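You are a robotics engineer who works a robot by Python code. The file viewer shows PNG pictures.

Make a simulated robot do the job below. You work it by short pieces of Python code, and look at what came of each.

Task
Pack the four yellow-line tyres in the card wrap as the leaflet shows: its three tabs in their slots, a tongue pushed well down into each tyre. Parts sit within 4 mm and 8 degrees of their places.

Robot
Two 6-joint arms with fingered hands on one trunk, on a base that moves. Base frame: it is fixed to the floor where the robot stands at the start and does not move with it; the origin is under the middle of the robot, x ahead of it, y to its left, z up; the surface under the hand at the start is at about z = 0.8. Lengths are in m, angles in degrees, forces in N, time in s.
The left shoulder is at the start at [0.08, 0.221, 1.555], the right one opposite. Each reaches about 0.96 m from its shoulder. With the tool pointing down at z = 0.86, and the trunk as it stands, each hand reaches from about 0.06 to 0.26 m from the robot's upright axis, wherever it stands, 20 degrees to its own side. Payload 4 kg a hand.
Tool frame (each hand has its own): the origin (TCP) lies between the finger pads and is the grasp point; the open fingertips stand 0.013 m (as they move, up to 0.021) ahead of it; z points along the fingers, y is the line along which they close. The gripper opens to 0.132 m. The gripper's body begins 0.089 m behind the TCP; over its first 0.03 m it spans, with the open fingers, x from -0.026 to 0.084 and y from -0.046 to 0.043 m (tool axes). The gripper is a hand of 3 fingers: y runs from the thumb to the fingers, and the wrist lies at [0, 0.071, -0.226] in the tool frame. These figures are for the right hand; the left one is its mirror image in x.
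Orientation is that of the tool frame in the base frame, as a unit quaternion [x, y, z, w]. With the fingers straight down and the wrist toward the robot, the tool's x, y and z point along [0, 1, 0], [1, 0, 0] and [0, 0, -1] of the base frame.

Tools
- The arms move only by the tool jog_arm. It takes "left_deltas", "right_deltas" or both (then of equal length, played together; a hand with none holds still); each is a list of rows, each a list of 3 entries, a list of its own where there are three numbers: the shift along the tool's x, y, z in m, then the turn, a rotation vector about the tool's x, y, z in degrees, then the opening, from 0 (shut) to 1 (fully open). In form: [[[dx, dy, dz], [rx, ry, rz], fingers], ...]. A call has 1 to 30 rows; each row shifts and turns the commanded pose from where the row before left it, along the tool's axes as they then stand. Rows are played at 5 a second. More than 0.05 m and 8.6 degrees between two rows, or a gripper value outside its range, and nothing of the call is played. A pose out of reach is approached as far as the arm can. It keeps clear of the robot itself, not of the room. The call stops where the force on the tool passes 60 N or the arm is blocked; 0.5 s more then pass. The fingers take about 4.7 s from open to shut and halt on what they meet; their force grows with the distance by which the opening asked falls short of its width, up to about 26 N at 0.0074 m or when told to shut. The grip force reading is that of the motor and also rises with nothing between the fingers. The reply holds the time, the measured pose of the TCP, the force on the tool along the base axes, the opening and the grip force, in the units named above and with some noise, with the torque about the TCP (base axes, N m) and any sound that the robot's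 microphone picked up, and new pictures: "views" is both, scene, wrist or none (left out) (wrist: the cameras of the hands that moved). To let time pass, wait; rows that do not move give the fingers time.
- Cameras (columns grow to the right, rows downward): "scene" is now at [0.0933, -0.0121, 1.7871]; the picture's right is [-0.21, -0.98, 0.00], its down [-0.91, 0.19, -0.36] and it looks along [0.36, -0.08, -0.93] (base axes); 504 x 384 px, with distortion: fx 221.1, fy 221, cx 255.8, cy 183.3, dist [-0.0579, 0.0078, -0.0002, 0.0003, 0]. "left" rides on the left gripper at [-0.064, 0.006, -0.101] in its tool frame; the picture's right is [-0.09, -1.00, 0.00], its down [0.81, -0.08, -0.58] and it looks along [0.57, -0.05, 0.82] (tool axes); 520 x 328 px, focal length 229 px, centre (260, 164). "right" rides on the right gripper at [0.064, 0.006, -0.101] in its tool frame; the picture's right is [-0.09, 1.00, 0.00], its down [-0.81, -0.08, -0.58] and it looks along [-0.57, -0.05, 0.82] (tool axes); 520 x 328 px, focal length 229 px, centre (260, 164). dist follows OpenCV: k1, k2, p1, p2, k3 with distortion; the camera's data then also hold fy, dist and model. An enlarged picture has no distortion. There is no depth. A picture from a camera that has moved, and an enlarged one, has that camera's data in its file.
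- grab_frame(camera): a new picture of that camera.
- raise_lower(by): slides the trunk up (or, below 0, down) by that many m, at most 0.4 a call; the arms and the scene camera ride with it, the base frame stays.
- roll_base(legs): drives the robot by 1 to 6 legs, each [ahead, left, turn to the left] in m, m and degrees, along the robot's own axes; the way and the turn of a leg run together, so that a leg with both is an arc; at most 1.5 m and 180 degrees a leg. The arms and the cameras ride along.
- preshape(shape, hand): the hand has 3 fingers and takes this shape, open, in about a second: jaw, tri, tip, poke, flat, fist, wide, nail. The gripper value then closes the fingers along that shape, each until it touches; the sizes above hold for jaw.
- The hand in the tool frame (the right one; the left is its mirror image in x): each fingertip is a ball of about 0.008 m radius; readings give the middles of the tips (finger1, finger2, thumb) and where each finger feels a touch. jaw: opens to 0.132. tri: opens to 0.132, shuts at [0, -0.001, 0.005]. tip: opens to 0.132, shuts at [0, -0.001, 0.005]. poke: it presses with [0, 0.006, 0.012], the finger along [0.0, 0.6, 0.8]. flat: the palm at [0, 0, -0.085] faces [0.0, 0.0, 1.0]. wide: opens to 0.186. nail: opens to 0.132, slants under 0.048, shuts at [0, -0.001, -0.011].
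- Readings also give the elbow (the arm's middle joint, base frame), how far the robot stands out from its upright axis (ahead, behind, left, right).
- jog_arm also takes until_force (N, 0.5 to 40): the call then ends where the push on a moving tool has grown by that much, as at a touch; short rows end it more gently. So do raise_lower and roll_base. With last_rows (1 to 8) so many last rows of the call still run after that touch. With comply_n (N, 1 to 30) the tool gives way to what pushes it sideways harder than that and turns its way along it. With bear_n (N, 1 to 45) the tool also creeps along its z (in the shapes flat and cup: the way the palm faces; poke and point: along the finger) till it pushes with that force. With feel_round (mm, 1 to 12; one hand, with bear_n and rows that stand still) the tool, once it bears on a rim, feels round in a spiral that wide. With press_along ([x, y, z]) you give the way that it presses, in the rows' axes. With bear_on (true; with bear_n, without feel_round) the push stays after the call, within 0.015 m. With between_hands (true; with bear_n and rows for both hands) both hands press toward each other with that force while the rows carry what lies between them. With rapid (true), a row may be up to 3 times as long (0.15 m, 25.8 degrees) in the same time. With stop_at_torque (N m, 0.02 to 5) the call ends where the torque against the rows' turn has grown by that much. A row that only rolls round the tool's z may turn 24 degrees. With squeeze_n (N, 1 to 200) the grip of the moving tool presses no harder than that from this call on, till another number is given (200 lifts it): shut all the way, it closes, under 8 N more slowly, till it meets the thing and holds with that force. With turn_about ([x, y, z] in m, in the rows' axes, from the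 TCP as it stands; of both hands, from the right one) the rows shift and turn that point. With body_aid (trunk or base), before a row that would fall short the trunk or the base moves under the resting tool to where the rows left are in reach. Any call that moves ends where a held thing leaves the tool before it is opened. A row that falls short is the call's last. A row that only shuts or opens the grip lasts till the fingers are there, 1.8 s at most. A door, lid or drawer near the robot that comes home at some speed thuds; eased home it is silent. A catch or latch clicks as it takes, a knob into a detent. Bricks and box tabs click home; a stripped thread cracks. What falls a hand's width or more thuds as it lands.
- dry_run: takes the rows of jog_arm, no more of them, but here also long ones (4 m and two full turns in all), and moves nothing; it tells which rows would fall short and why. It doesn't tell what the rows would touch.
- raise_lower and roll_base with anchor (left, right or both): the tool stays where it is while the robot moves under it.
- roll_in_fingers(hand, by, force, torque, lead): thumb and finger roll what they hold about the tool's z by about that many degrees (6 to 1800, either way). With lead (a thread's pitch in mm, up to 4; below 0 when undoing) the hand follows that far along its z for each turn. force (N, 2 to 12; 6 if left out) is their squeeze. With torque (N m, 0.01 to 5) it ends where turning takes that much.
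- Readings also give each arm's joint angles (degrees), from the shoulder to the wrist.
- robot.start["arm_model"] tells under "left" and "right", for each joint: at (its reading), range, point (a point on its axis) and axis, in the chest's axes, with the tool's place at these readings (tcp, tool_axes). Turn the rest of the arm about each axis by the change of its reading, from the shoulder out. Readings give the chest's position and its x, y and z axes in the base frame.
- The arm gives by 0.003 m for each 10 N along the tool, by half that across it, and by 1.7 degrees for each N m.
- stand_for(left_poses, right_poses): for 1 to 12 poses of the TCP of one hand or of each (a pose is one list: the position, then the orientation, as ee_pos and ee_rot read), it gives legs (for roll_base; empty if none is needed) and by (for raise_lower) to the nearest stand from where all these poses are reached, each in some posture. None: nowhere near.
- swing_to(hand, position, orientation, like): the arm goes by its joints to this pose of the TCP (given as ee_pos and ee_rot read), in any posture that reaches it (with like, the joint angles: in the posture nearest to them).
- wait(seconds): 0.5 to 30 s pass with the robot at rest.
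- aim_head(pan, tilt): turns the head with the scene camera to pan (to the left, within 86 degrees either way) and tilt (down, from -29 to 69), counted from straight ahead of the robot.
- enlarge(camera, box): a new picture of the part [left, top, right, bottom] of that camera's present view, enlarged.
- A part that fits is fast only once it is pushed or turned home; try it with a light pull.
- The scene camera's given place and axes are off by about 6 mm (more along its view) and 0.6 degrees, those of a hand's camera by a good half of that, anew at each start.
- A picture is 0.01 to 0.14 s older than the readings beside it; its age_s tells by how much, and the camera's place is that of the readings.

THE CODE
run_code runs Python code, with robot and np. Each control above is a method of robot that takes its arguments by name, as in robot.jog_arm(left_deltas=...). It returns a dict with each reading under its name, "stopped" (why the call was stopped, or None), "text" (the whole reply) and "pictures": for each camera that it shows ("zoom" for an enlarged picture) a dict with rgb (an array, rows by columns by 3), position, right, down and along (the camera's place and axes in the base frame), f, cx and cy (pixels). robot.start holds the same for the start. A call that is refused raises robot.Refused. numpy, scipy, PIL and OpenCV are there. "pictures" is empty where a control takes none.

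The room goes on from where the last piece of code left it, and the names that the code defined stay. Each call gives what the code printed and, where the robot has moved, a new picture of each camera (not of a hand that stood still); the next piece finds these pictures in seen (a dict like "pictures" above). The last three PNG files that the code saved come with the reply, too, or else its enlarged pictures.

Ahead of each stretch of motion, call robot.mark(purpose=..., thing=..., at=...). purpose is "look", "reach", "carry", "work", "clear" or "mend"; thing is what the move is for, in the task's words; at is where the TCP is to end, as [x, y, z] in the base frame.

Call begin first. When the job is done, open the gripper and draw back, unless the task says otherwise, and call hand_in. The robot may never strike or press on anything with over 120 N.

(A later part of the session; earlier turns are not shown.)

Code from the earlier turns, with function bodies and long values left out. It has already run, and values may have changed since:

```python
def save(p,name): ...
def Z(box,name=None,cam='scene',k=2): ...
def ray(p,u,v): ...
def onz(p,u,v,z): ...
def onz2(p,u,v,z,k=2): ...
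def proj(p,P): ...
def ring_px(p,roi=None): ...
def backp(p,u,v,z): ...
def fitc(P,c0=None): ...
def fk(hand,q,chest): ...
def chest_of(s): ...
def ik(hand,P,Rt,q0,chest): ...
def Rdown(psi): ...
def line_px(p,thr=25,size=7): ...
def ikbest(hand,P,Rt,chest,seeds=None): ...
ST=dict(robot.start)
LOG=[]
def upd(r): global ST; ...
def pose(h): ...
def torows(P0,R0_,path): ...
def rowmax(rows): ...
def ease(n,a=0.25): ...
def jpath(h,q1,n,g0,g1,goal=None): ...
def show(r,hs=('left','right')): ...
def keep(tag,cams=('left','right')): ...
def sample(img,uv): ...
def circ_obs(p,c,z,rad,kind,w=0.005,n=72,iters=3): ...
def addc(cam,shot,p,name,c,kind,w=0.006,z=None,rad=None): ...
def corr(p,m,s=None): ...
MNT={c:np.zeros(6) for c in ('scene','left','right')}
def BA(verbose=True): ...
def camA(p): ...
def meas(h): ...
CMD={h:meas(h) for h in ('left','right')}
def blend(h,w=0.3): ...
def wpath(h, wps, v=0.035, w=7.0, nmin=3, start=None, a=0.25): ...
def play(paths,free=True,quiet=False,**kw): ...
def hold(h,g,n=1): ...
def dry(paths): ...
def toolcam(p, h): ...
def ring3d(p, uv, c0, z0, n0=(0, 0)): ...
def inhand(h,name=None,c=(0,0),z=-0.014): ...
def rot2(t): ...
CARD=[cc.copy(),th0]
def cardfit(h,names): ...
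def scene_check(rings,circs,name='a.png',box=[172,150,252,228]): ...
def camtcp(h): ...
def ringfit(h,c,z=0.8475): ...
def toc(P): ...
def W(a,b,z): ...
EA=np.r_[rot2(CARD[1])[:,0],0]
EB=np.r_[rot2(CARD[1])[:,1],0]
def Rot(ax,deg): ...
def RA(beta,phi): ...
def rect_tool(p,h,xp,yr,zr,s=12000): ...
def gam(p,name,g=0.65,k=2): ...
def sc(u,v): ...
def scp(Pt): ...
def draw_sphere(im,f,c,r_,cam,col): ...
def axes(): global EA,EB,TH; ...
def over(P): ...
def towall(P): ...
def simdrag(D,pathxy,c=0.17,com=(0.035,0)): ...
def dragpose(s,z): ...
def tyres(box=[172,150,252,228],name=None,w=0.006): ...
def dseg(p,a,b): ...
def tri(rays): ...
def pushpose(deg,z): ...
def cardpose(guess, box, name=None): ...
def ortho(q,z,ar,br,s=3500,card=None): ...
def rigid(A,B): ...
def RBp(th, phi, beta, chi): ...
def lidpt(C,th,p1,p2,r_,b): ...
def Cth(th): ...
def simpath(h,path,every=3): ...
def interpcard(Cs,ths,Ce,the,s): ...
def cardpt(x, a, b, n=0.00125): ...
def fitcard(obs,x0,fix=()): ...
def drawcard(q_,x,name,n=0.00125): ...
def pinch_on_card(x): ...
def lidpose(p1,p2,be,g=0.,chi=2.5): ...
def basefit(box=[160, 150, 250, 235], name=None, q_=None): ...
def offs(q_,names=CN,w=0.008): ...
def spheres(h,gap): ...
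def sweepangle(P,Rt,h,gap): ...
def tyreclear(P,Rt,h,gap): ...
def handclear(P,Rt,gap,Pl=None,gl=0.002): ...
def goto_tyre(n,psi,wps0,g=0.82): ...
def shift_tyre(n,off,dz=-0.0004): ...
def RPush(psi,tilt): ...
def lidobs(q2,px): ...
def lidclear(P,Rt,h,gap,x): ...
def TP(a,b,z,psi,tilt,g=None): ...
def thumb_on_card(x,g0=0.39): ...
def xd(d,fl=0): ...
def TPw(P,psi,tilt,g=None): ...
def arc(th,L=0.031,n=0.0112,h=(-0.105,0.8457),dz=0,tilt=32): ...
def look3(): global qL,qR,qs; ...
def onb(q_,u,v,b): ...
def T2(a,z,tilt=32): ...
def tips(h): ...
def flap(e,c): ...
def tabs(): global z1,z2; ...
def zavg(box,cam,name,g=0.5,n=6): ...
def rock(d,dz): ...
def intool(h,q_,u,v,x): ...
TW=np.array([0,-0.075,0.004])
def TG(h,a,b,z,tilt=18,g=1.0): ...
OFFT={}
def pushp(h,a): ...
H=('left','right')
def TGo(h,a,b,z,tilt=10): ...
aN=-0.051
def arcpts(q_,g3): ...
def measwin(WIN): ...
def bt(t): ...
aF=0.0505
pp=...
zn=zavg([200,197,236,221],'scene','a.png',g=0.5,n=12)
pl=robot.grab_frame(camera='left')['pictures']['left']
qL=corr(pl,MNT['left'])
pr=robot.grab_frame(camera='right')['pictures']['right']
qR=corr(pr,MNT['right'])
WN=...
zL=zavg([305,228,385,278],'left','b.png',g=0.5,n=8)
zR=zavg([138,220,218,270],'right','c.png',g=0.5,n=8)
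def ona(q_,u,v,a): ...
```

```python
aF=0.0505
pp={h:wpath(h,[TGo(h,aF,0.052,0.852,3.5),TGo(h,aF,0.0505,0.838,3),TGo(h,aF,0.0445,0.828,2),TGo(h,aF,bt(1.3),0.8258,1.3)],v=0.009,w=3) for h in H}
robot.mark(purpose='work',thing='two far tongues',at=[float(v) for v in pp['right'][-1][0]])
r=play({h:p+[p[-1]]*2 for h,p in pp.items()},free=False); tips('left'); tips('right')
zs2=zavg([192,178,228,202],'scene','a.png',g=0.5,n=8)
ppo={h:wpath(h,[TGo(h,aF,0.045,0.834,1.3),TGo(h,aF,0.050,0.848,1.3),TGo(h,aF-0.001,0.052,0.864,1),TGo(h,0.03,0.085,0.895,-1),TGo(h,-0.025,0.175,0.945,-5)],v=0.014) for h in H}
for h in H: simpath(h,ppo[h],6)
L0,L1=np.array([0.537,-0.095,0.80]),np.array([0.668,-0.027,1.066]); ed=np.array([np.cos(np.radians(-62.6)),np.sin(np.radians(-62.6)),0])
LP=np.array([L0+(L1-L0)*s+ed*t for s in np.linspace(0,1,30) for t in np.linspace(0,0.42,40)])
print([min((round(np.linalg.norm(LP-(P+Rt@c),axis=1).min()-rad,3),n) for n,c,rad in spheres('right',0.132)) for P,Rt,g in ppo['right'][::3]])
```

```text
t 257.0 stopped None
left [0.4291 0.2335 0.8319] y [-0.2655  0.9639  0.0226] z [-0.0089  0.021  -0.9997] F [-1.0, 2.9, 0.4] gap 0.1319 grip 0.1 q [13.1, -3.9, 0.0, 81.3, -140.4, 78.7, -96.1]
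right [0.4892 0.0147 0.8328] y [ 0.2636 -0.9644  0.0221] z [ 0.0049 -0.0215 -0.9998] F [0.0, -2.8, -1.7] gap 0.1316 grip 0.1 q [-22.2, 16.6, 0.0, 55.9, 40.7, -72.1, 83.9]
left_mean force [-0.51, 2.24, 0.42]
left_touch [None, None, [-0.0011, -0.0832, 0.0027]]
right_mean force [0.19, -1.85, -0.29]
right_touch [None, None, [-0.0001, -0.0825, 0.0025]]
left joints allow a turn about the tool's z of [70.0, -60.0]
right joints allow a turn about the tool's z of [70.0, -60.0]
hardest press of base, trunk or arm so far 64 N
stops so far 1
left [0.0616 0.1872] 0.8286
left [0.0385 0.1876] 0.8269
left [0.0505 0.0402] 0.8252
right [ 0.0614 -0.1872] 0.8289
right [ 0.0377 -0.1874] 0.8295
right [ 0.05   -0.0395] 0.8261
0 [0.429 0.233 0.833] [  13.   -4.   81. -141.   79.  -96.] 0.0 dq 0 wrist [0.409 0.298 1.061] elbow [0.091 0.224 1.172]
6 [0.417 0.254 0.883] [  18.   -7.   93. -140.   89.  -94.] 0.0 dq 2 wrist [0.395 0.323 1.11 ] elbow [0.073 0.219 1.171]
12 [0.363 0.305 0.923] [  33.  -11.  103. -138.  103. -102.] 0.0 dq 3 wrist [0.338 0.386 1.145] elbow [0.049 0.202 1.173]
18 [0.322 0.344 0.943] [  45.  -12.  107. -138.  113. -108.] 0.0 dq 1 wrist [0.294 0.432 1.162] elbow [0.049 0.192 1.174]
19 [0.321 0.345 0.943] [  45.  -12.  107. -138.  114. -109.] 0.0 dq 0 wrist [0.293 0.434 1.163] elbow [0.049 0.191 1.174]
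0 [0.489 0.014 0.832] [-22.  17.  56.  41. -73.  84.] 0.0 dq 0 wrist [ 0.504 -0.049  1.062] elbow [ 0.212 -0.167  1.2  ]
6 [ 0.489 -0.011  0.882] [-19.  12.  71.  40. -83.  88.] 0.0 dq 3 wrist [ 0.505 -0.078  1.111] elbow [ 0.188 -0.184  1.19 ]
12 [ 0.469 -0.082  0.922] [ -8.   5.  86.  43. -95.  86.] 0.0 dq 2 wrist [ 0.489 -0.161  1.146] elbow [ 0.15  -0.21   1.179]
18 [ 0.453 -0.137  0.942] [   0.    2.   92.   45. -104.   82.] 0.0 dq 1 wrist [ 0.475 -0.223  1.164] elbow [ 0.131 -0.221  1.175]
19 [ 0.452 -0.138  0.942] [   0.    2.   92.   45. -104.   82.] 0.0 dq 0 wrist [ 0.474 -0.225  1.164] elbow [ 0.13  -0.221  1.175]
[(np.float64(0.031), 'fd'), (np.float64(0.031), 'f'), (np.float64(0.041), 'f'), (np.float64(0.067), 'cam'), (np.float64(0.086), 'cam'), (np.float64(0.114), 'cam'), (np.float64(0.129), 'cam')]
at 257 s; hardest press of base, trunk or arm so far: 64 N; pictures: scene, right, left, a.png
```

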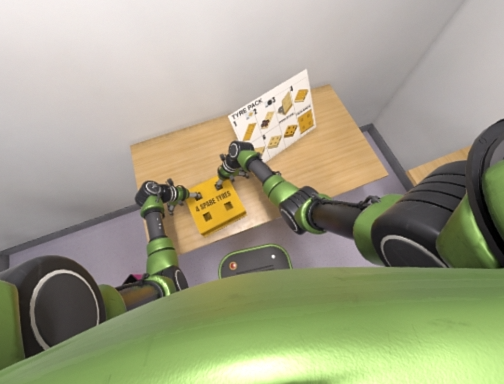

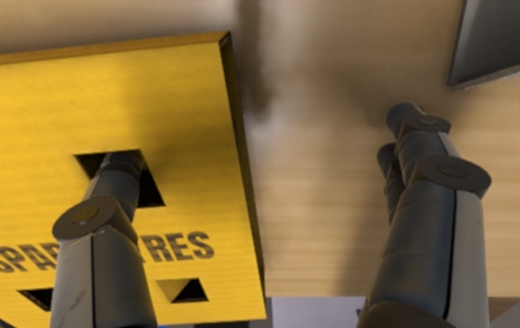

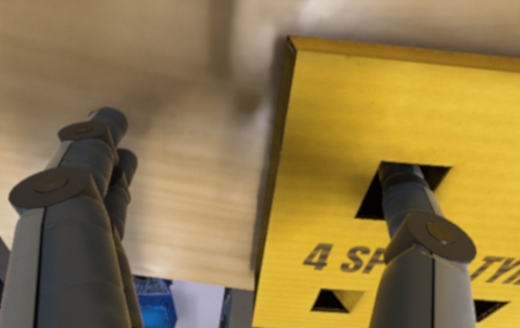

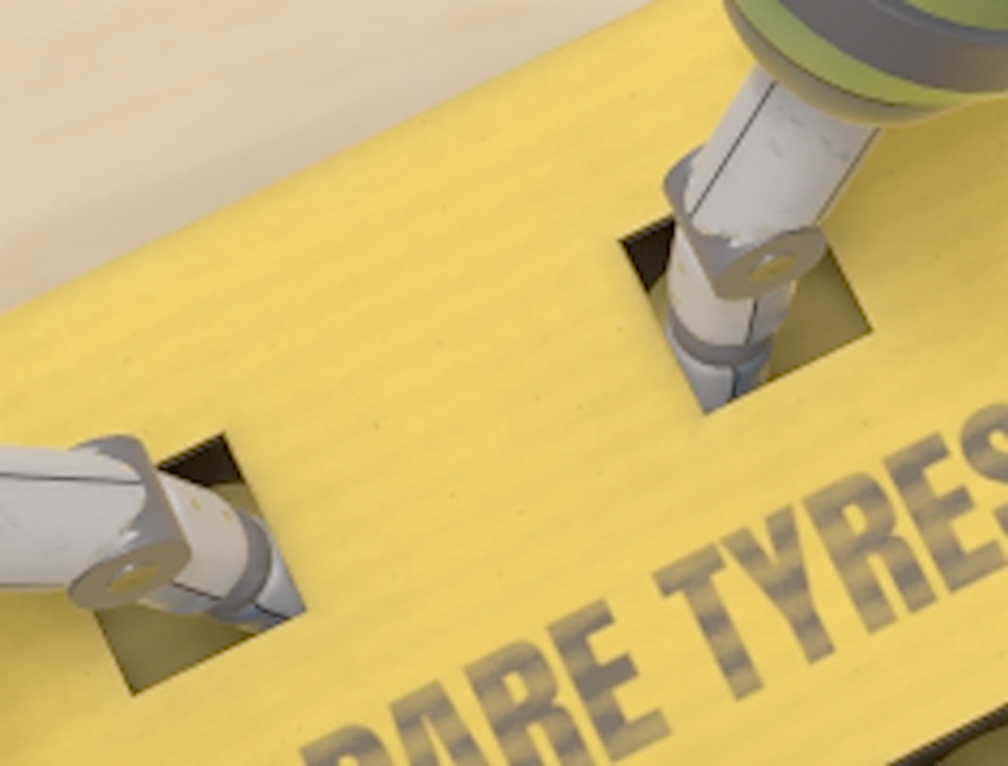

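```python
pp={h:[(CMD[h][0]-s*d*EB,CMD[h][1],1.0) for d in (0.0009,0.0018,0.0018,0.0018)] for h,s in (('left',1),('right',-1))}
robot.mark(purpose='work',thing='two far tongues',at=[float(v) for v in pp['right'][-1][0]])
r=play(pp,free=False); tips('left'); tips('right')
ppo={h:wpath(h,[TGo(h,aF,0.045,0.834,1.3),TGo(h,aF,0.050,0.848,1.3),TGo(h,aF-0.001,0.052,0.864,1.3),TGo(h,0.03,0.085,0.897,1.3),TGo(h,-0.01,0.175,0.95,1.3)],v=0.016) for h in H}
simpath('left',ppo['left'],30)
robot.mark(purpose='clear',thing='finished tyre pack',at=[float(v) for v in ppo['right'][-1][0]])
r=play(ppo)
zs=zavg([192,178,228,202],'scene','a.png',g=0.5,n=12)
zn=zavg([200,197,236,221],'scene','b.png',g=0.5,n=12)
qs=zavg([170,170,260,247],'scene','c.png',g=0.9,n=6)
```

```text
t 258.5 stopped None
left [0.4293 0.2326 0.8303] y [-0.2655  0.9639  0.0226] z [-0.0089  0.021  -0.9997] F [-2.3, 7.7, 0.8] gap 0.1319 grip 0.1 q [12.9, -3.9, 0.0, 81.4, -140.4, 78.6, -95.9]
right [0.4889 0.0151 0.8331] y [ 0.2636 -0.9644  0.0221] z [ 0.0049 -0.0215 -0.9998] F [2.0, -7.8, -0.5] gap 0.1312 grip 0.1 q [-22.2, 16.5, 0.0, 56.1, 40.7, -72.1, 84.0]
left_mean force [-1.65, 7.03, -0.12]
left_touch [None, None, [-0.0001, -0.0775, -0.0158]]
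right_mean force [1.64, -6.34, -0.21]
right_touch [None, None, [-0.0011, -0.0775, -0.016]]
left joints allow a turn about the tool's z of [70.0, -60.0]
right joints allow a turn about the tool's z of [70.0, -70.0]
hardest press of base, trunk or arm so far 64 N
stops so far 1
left [0.0616 0.1867] 0.828
left [0.0385 0.1871] 0.8263
left [0.0505 0.0398] 0.8245
right [ 0.0612 -0.1868] 0.8291
right [ 0.0375 -0.187 ] 0.8297
right [ 0.0498 -0.0401] 0.8254
0 [0.43  0.232 0.833] [  13.   -4.   82. -141.   79.  -96.] 0.0 dq 0 wrist [0.409 0.298 1.062] elbow [0.092 0.224 1.172]
17 [0.335 0.349 0.956] [  39.  -12.  110. -142.  111. -104.] 0.0 dq 0 wrist [0.315 0.415 1.185] elbow [0.049 0.196 1.173]
t 262.9 stopped None
left [0.3345 0.3505 0.9547] y [-0.2655  0.9639  0.0226] z [-0.0089  0.021  -0.9997] F [-0.1, -0.5, 1.2] gap 0.1319 grip 0.1 q [39.3, -11.9, 0.0, 110.0, -142.2, 111.1, -103.9]
right [ 0.4681 -0.1336  0.9558] y [ 0.2636 -0.9644  0.0221] z [ 0.0049 -0.0215 -0.9998] F [0.0, -0.2, 0.5] gap 0.1314 grip 0.1 q [-3.4, 3.3, 0.0, 94.5, 39.0, -103.5, 85.5]
left joints allow a turn about the tool's z of [0.0, -80.0]
right joints allow a turn about the tool's z of [80.0, -20.0]
hardest press of base, trunk or arm so far 64 N
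stops so far 1
at 263 s; hardest press of base, trunk or arm so far: 64 N; pictures: scene, right, left, a.png, b.png, c.png
```

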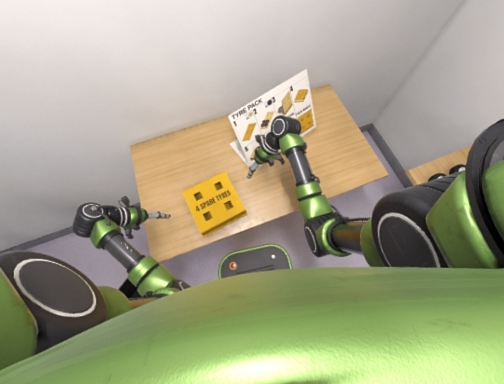

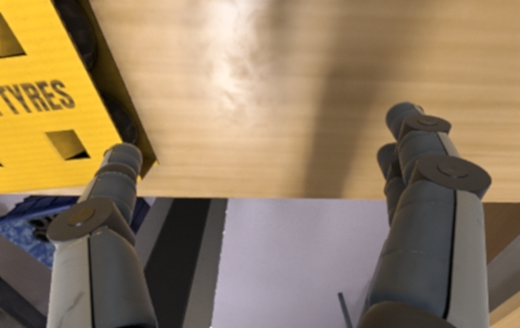

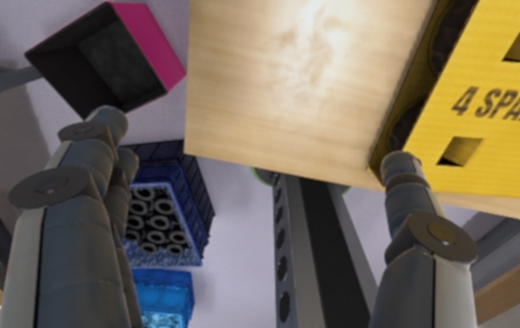

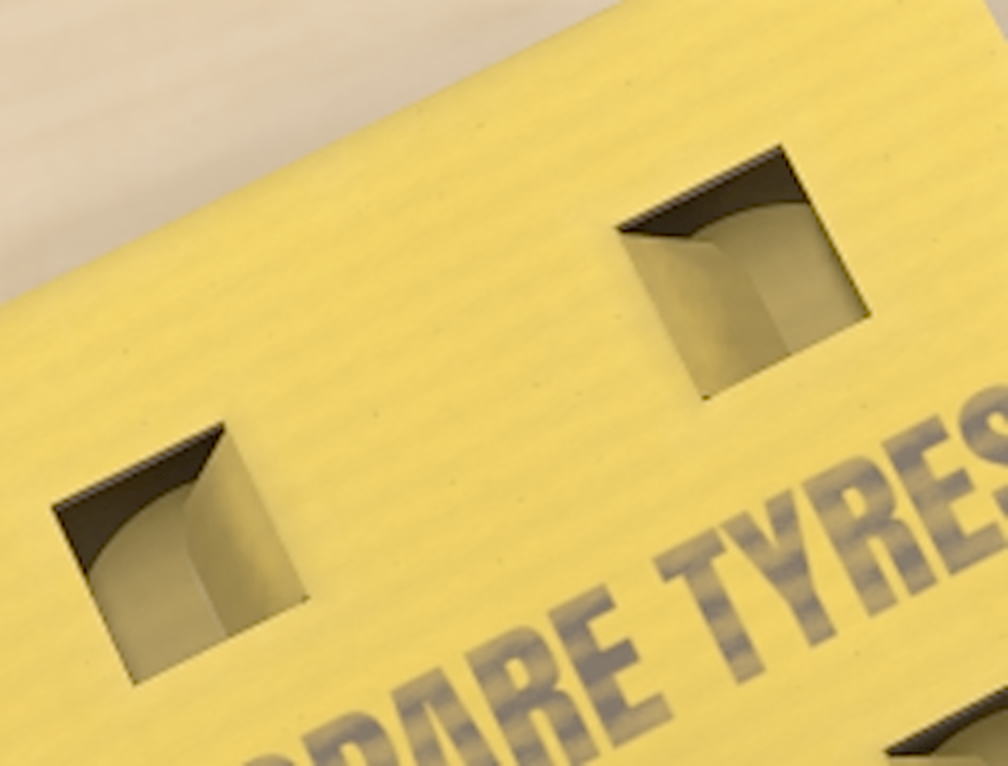

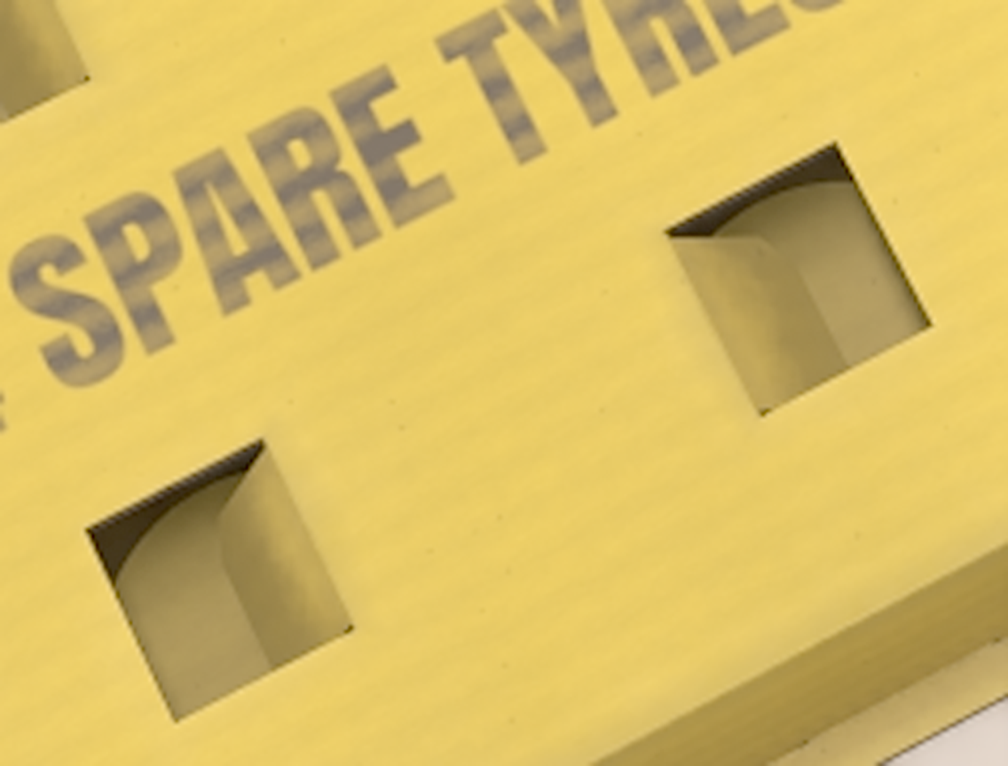

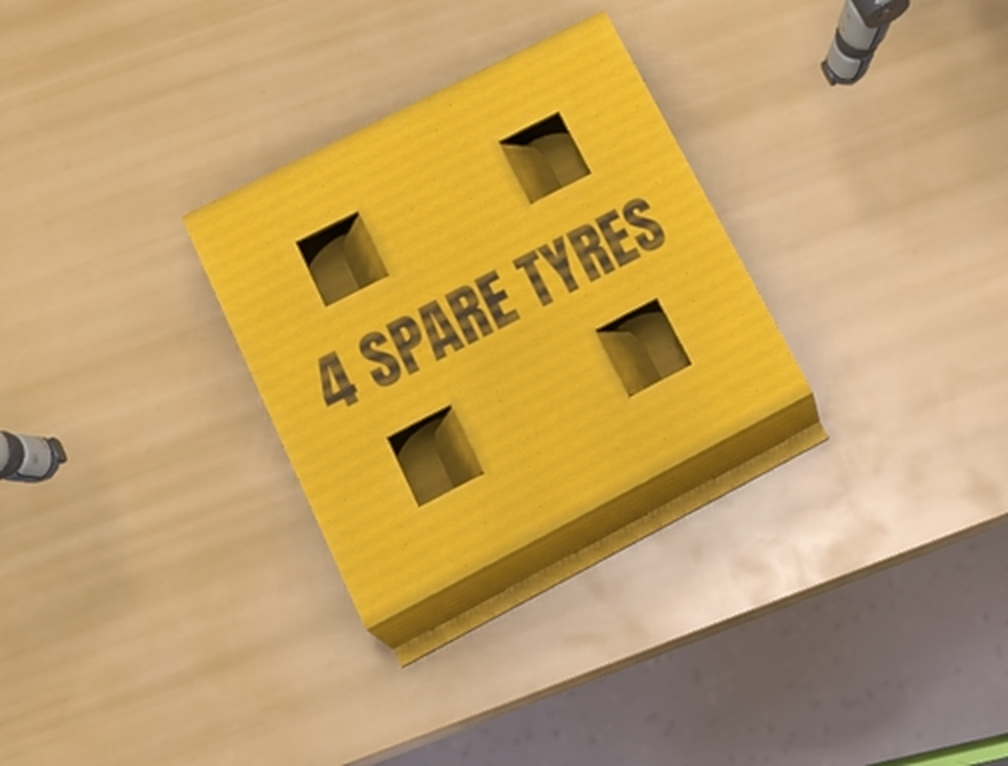

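```python
obs=lidobs(qs,[None,None,(183,216),(606,10),(295,241),(325,307),(559,112),(592,175),(387,437),(419,507),(658,298),(692,364)])
obs+=[(qs,(403,667),(-0.1155,0.1058,0.00125)),(qs,(829,438),(-0.1155,-0.1058,0.00125))]
X=fitcard(obs,[0.4107,0.1101,15.3,0,90,180,270],fix=(3,6))
CARD[:]=[X[:2].copy(),np.radians(X[2])]; axes()
WIN={'FL':(zs,[(224,422),(308,600),(136,686),(51,508)],[(93,565),(135,515),(189,485)],(229,637)),
     'FR':(zs,[(616,228),(705,401),(871,315),(782,143)],[(697,232),(745,209),(803,204)],(791,355)),
     'NL':(zn,[(263,438),(353,629),(177,722),(85,529)],[(119,574),(168,506),(236,470)],(272,668)),
     'NR':(zn,[(665,232),(763,416),(932,325),(837,142)],[(720,228),(775,191),(845,182)],(848,367))}
measwin(WIN)
print('flap',onb(qs,812,392,-.1058),onb(qs,820,421,-.1058),onb(qs,368,630,.1058),onb(qs,394,648,.1058))
print('pack moved',np.linalg.norm(X[:2]-[0.4296,0.1009]),X[2]-2.6)
zL=zavg([340,0,520,200],'left','b.png',g=0.45,n=8)
zR=zavg([0,0,180,200],'right','c.png',g=0.45,n=8)
```

```text
fit [  0.4125   0.1091  15.9781   0.      86.8574 179.2567 270.    ] max res mm 1.01
FL win [[68.3, 35.2], [33.8, 35.4], [33.8, 65.3], [68.2, 65.6]] free [-0.3 -1.6 29.6] r27 [ 2.2 -0.9] tongue 58.8
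FR win [[68.3, -34.9], [33.8, -35.0], [34.3, -65.1], [68.8, -65.3]] free [-2.2  2.6 31.5] r27 [2.2 1.6] tongue 58.8
NL win [[-33.4, 35.1], [-67.9, 35.4], [-68.1, 65.3], [-33.3, 65.6]] free [-0.3 -1.9 29.3] r27 [ 2.  -1.3] tongue 58.8
NR win [[-33.5, -34.8], [-68.1, -35.3], [-67.6, -65.2], [-33.3, -65.4]] free [ 0.6  1.2 28.5] r27 [2.1 1. ] tongue 59.3
flap [-0.1036  0.846 ] [-0.1071  0.8062] [-0.1049  0.8472] [-0.106   0.8013]
pack moved 0.018937119996776983 13.37808515699289
at 263 s; hardest press of base, trunk or arm so far: 64 N; pictures: b.png, c.png
```

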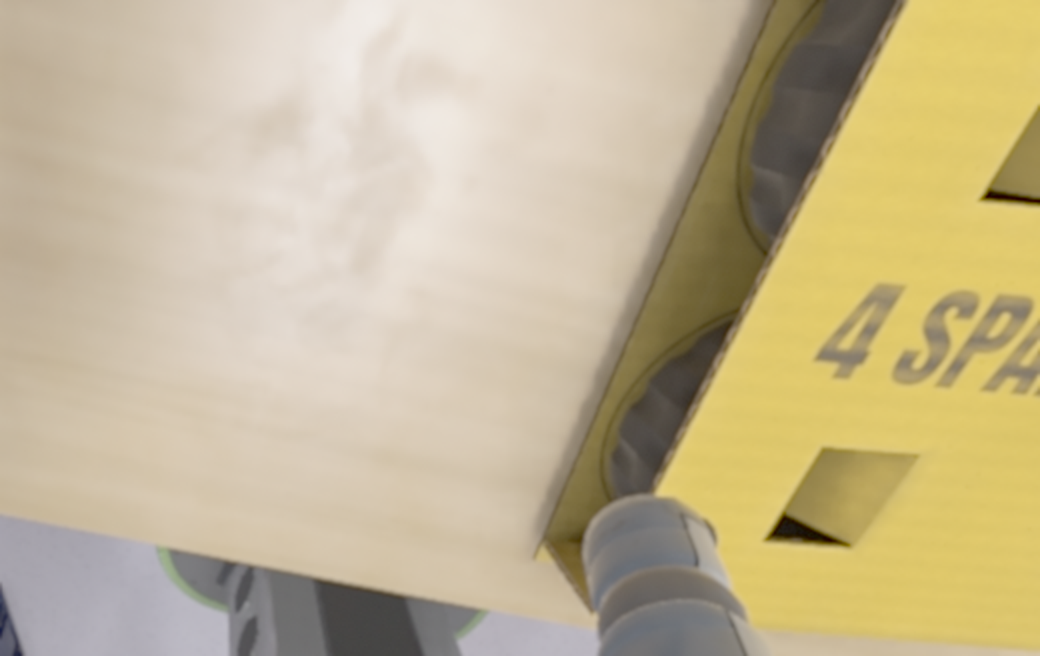

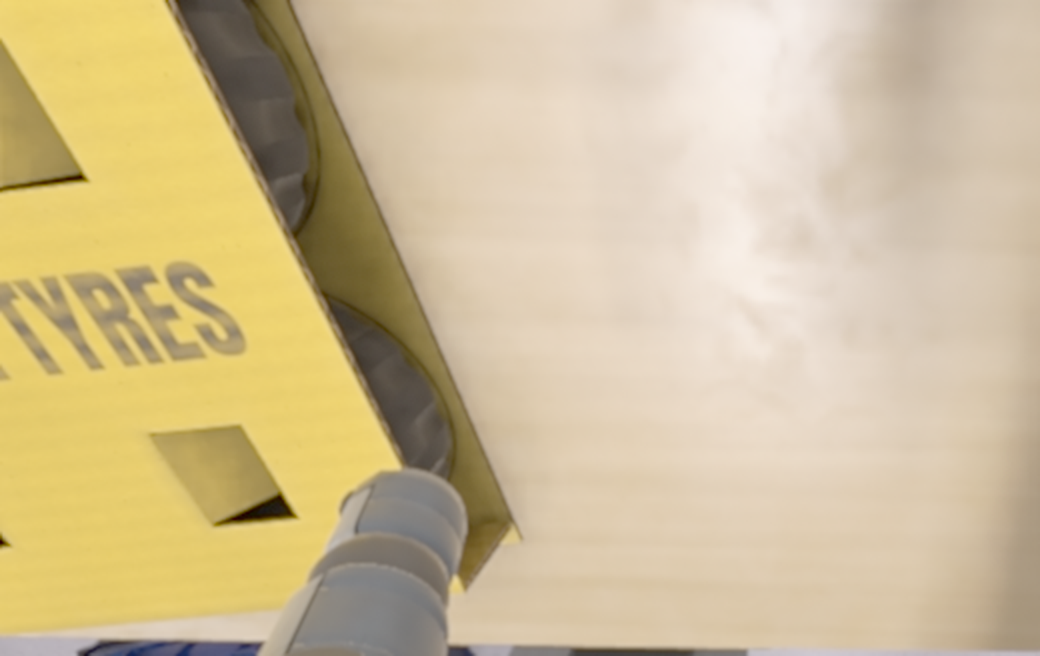

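```python
print([(l.get('time_s'),l['heard']) for l in LOG if 'heard' in l])
z1=zavg([198,216,230,240],'scene','a.png',g=0.7,n=10)
z2=zavg([222,204,254,228],'scene','b.png',g=0.7,n=10)
zR=zavg([120,135,180,195],'right','c.png',g=0.5,n=8)
```

```text
[(223.5, 'click, click, click')]
at 263 s; hardest press of base, trunk or arm so far: 64 N; pictures: a.png, b.png, c.png
```

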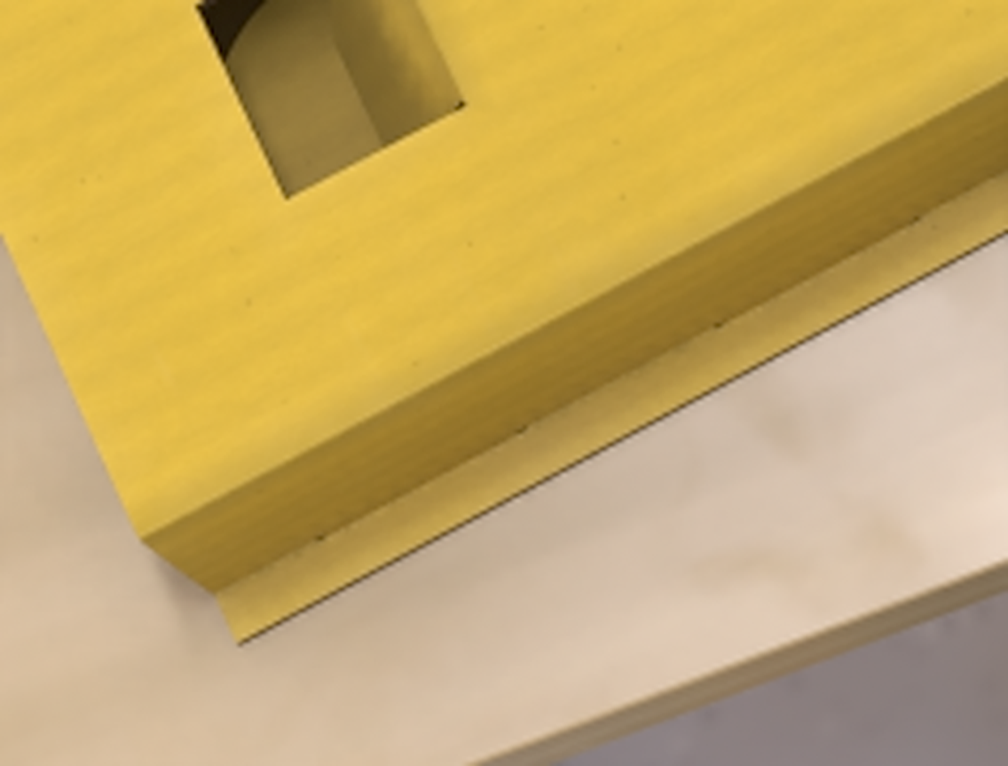

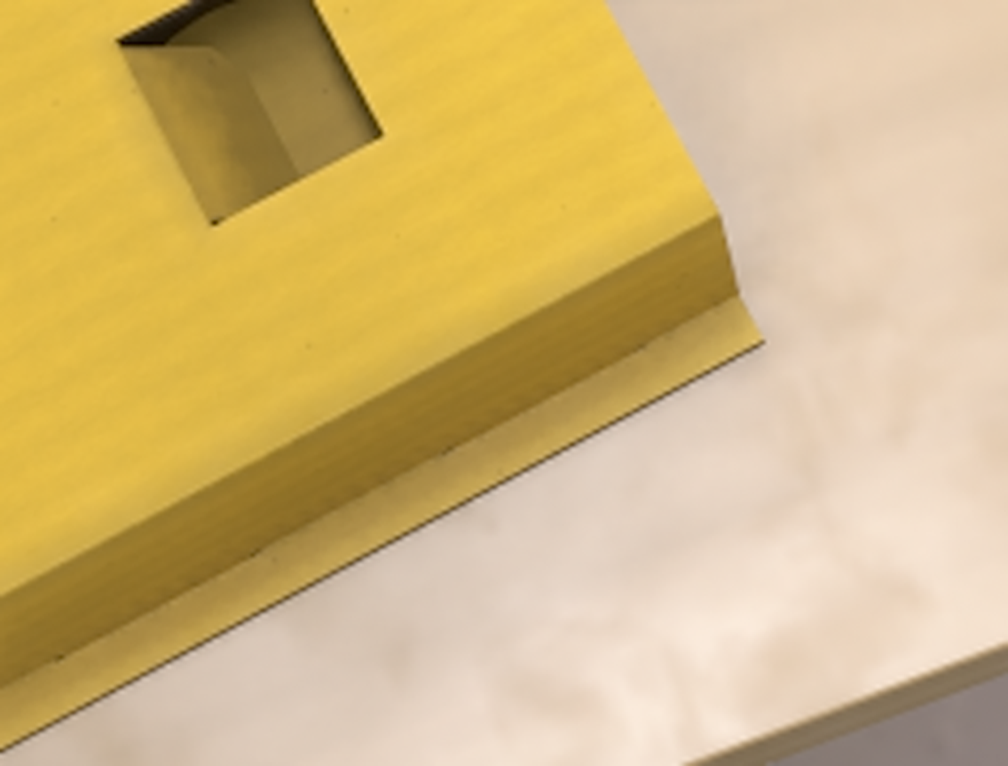

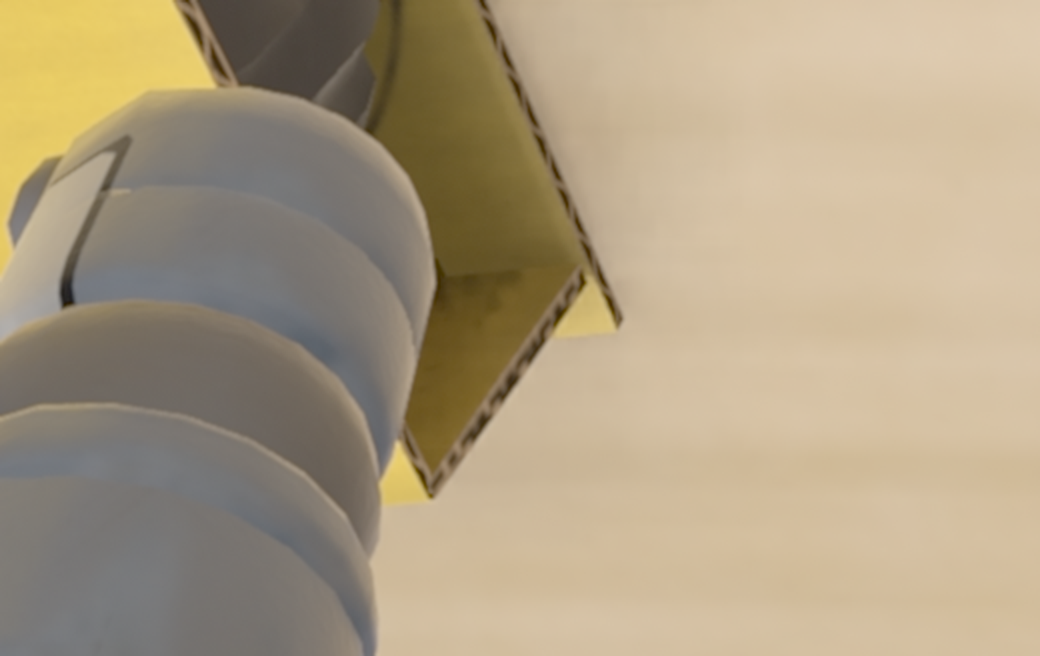

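Request:
hand_in()

```text
Handed in.
```

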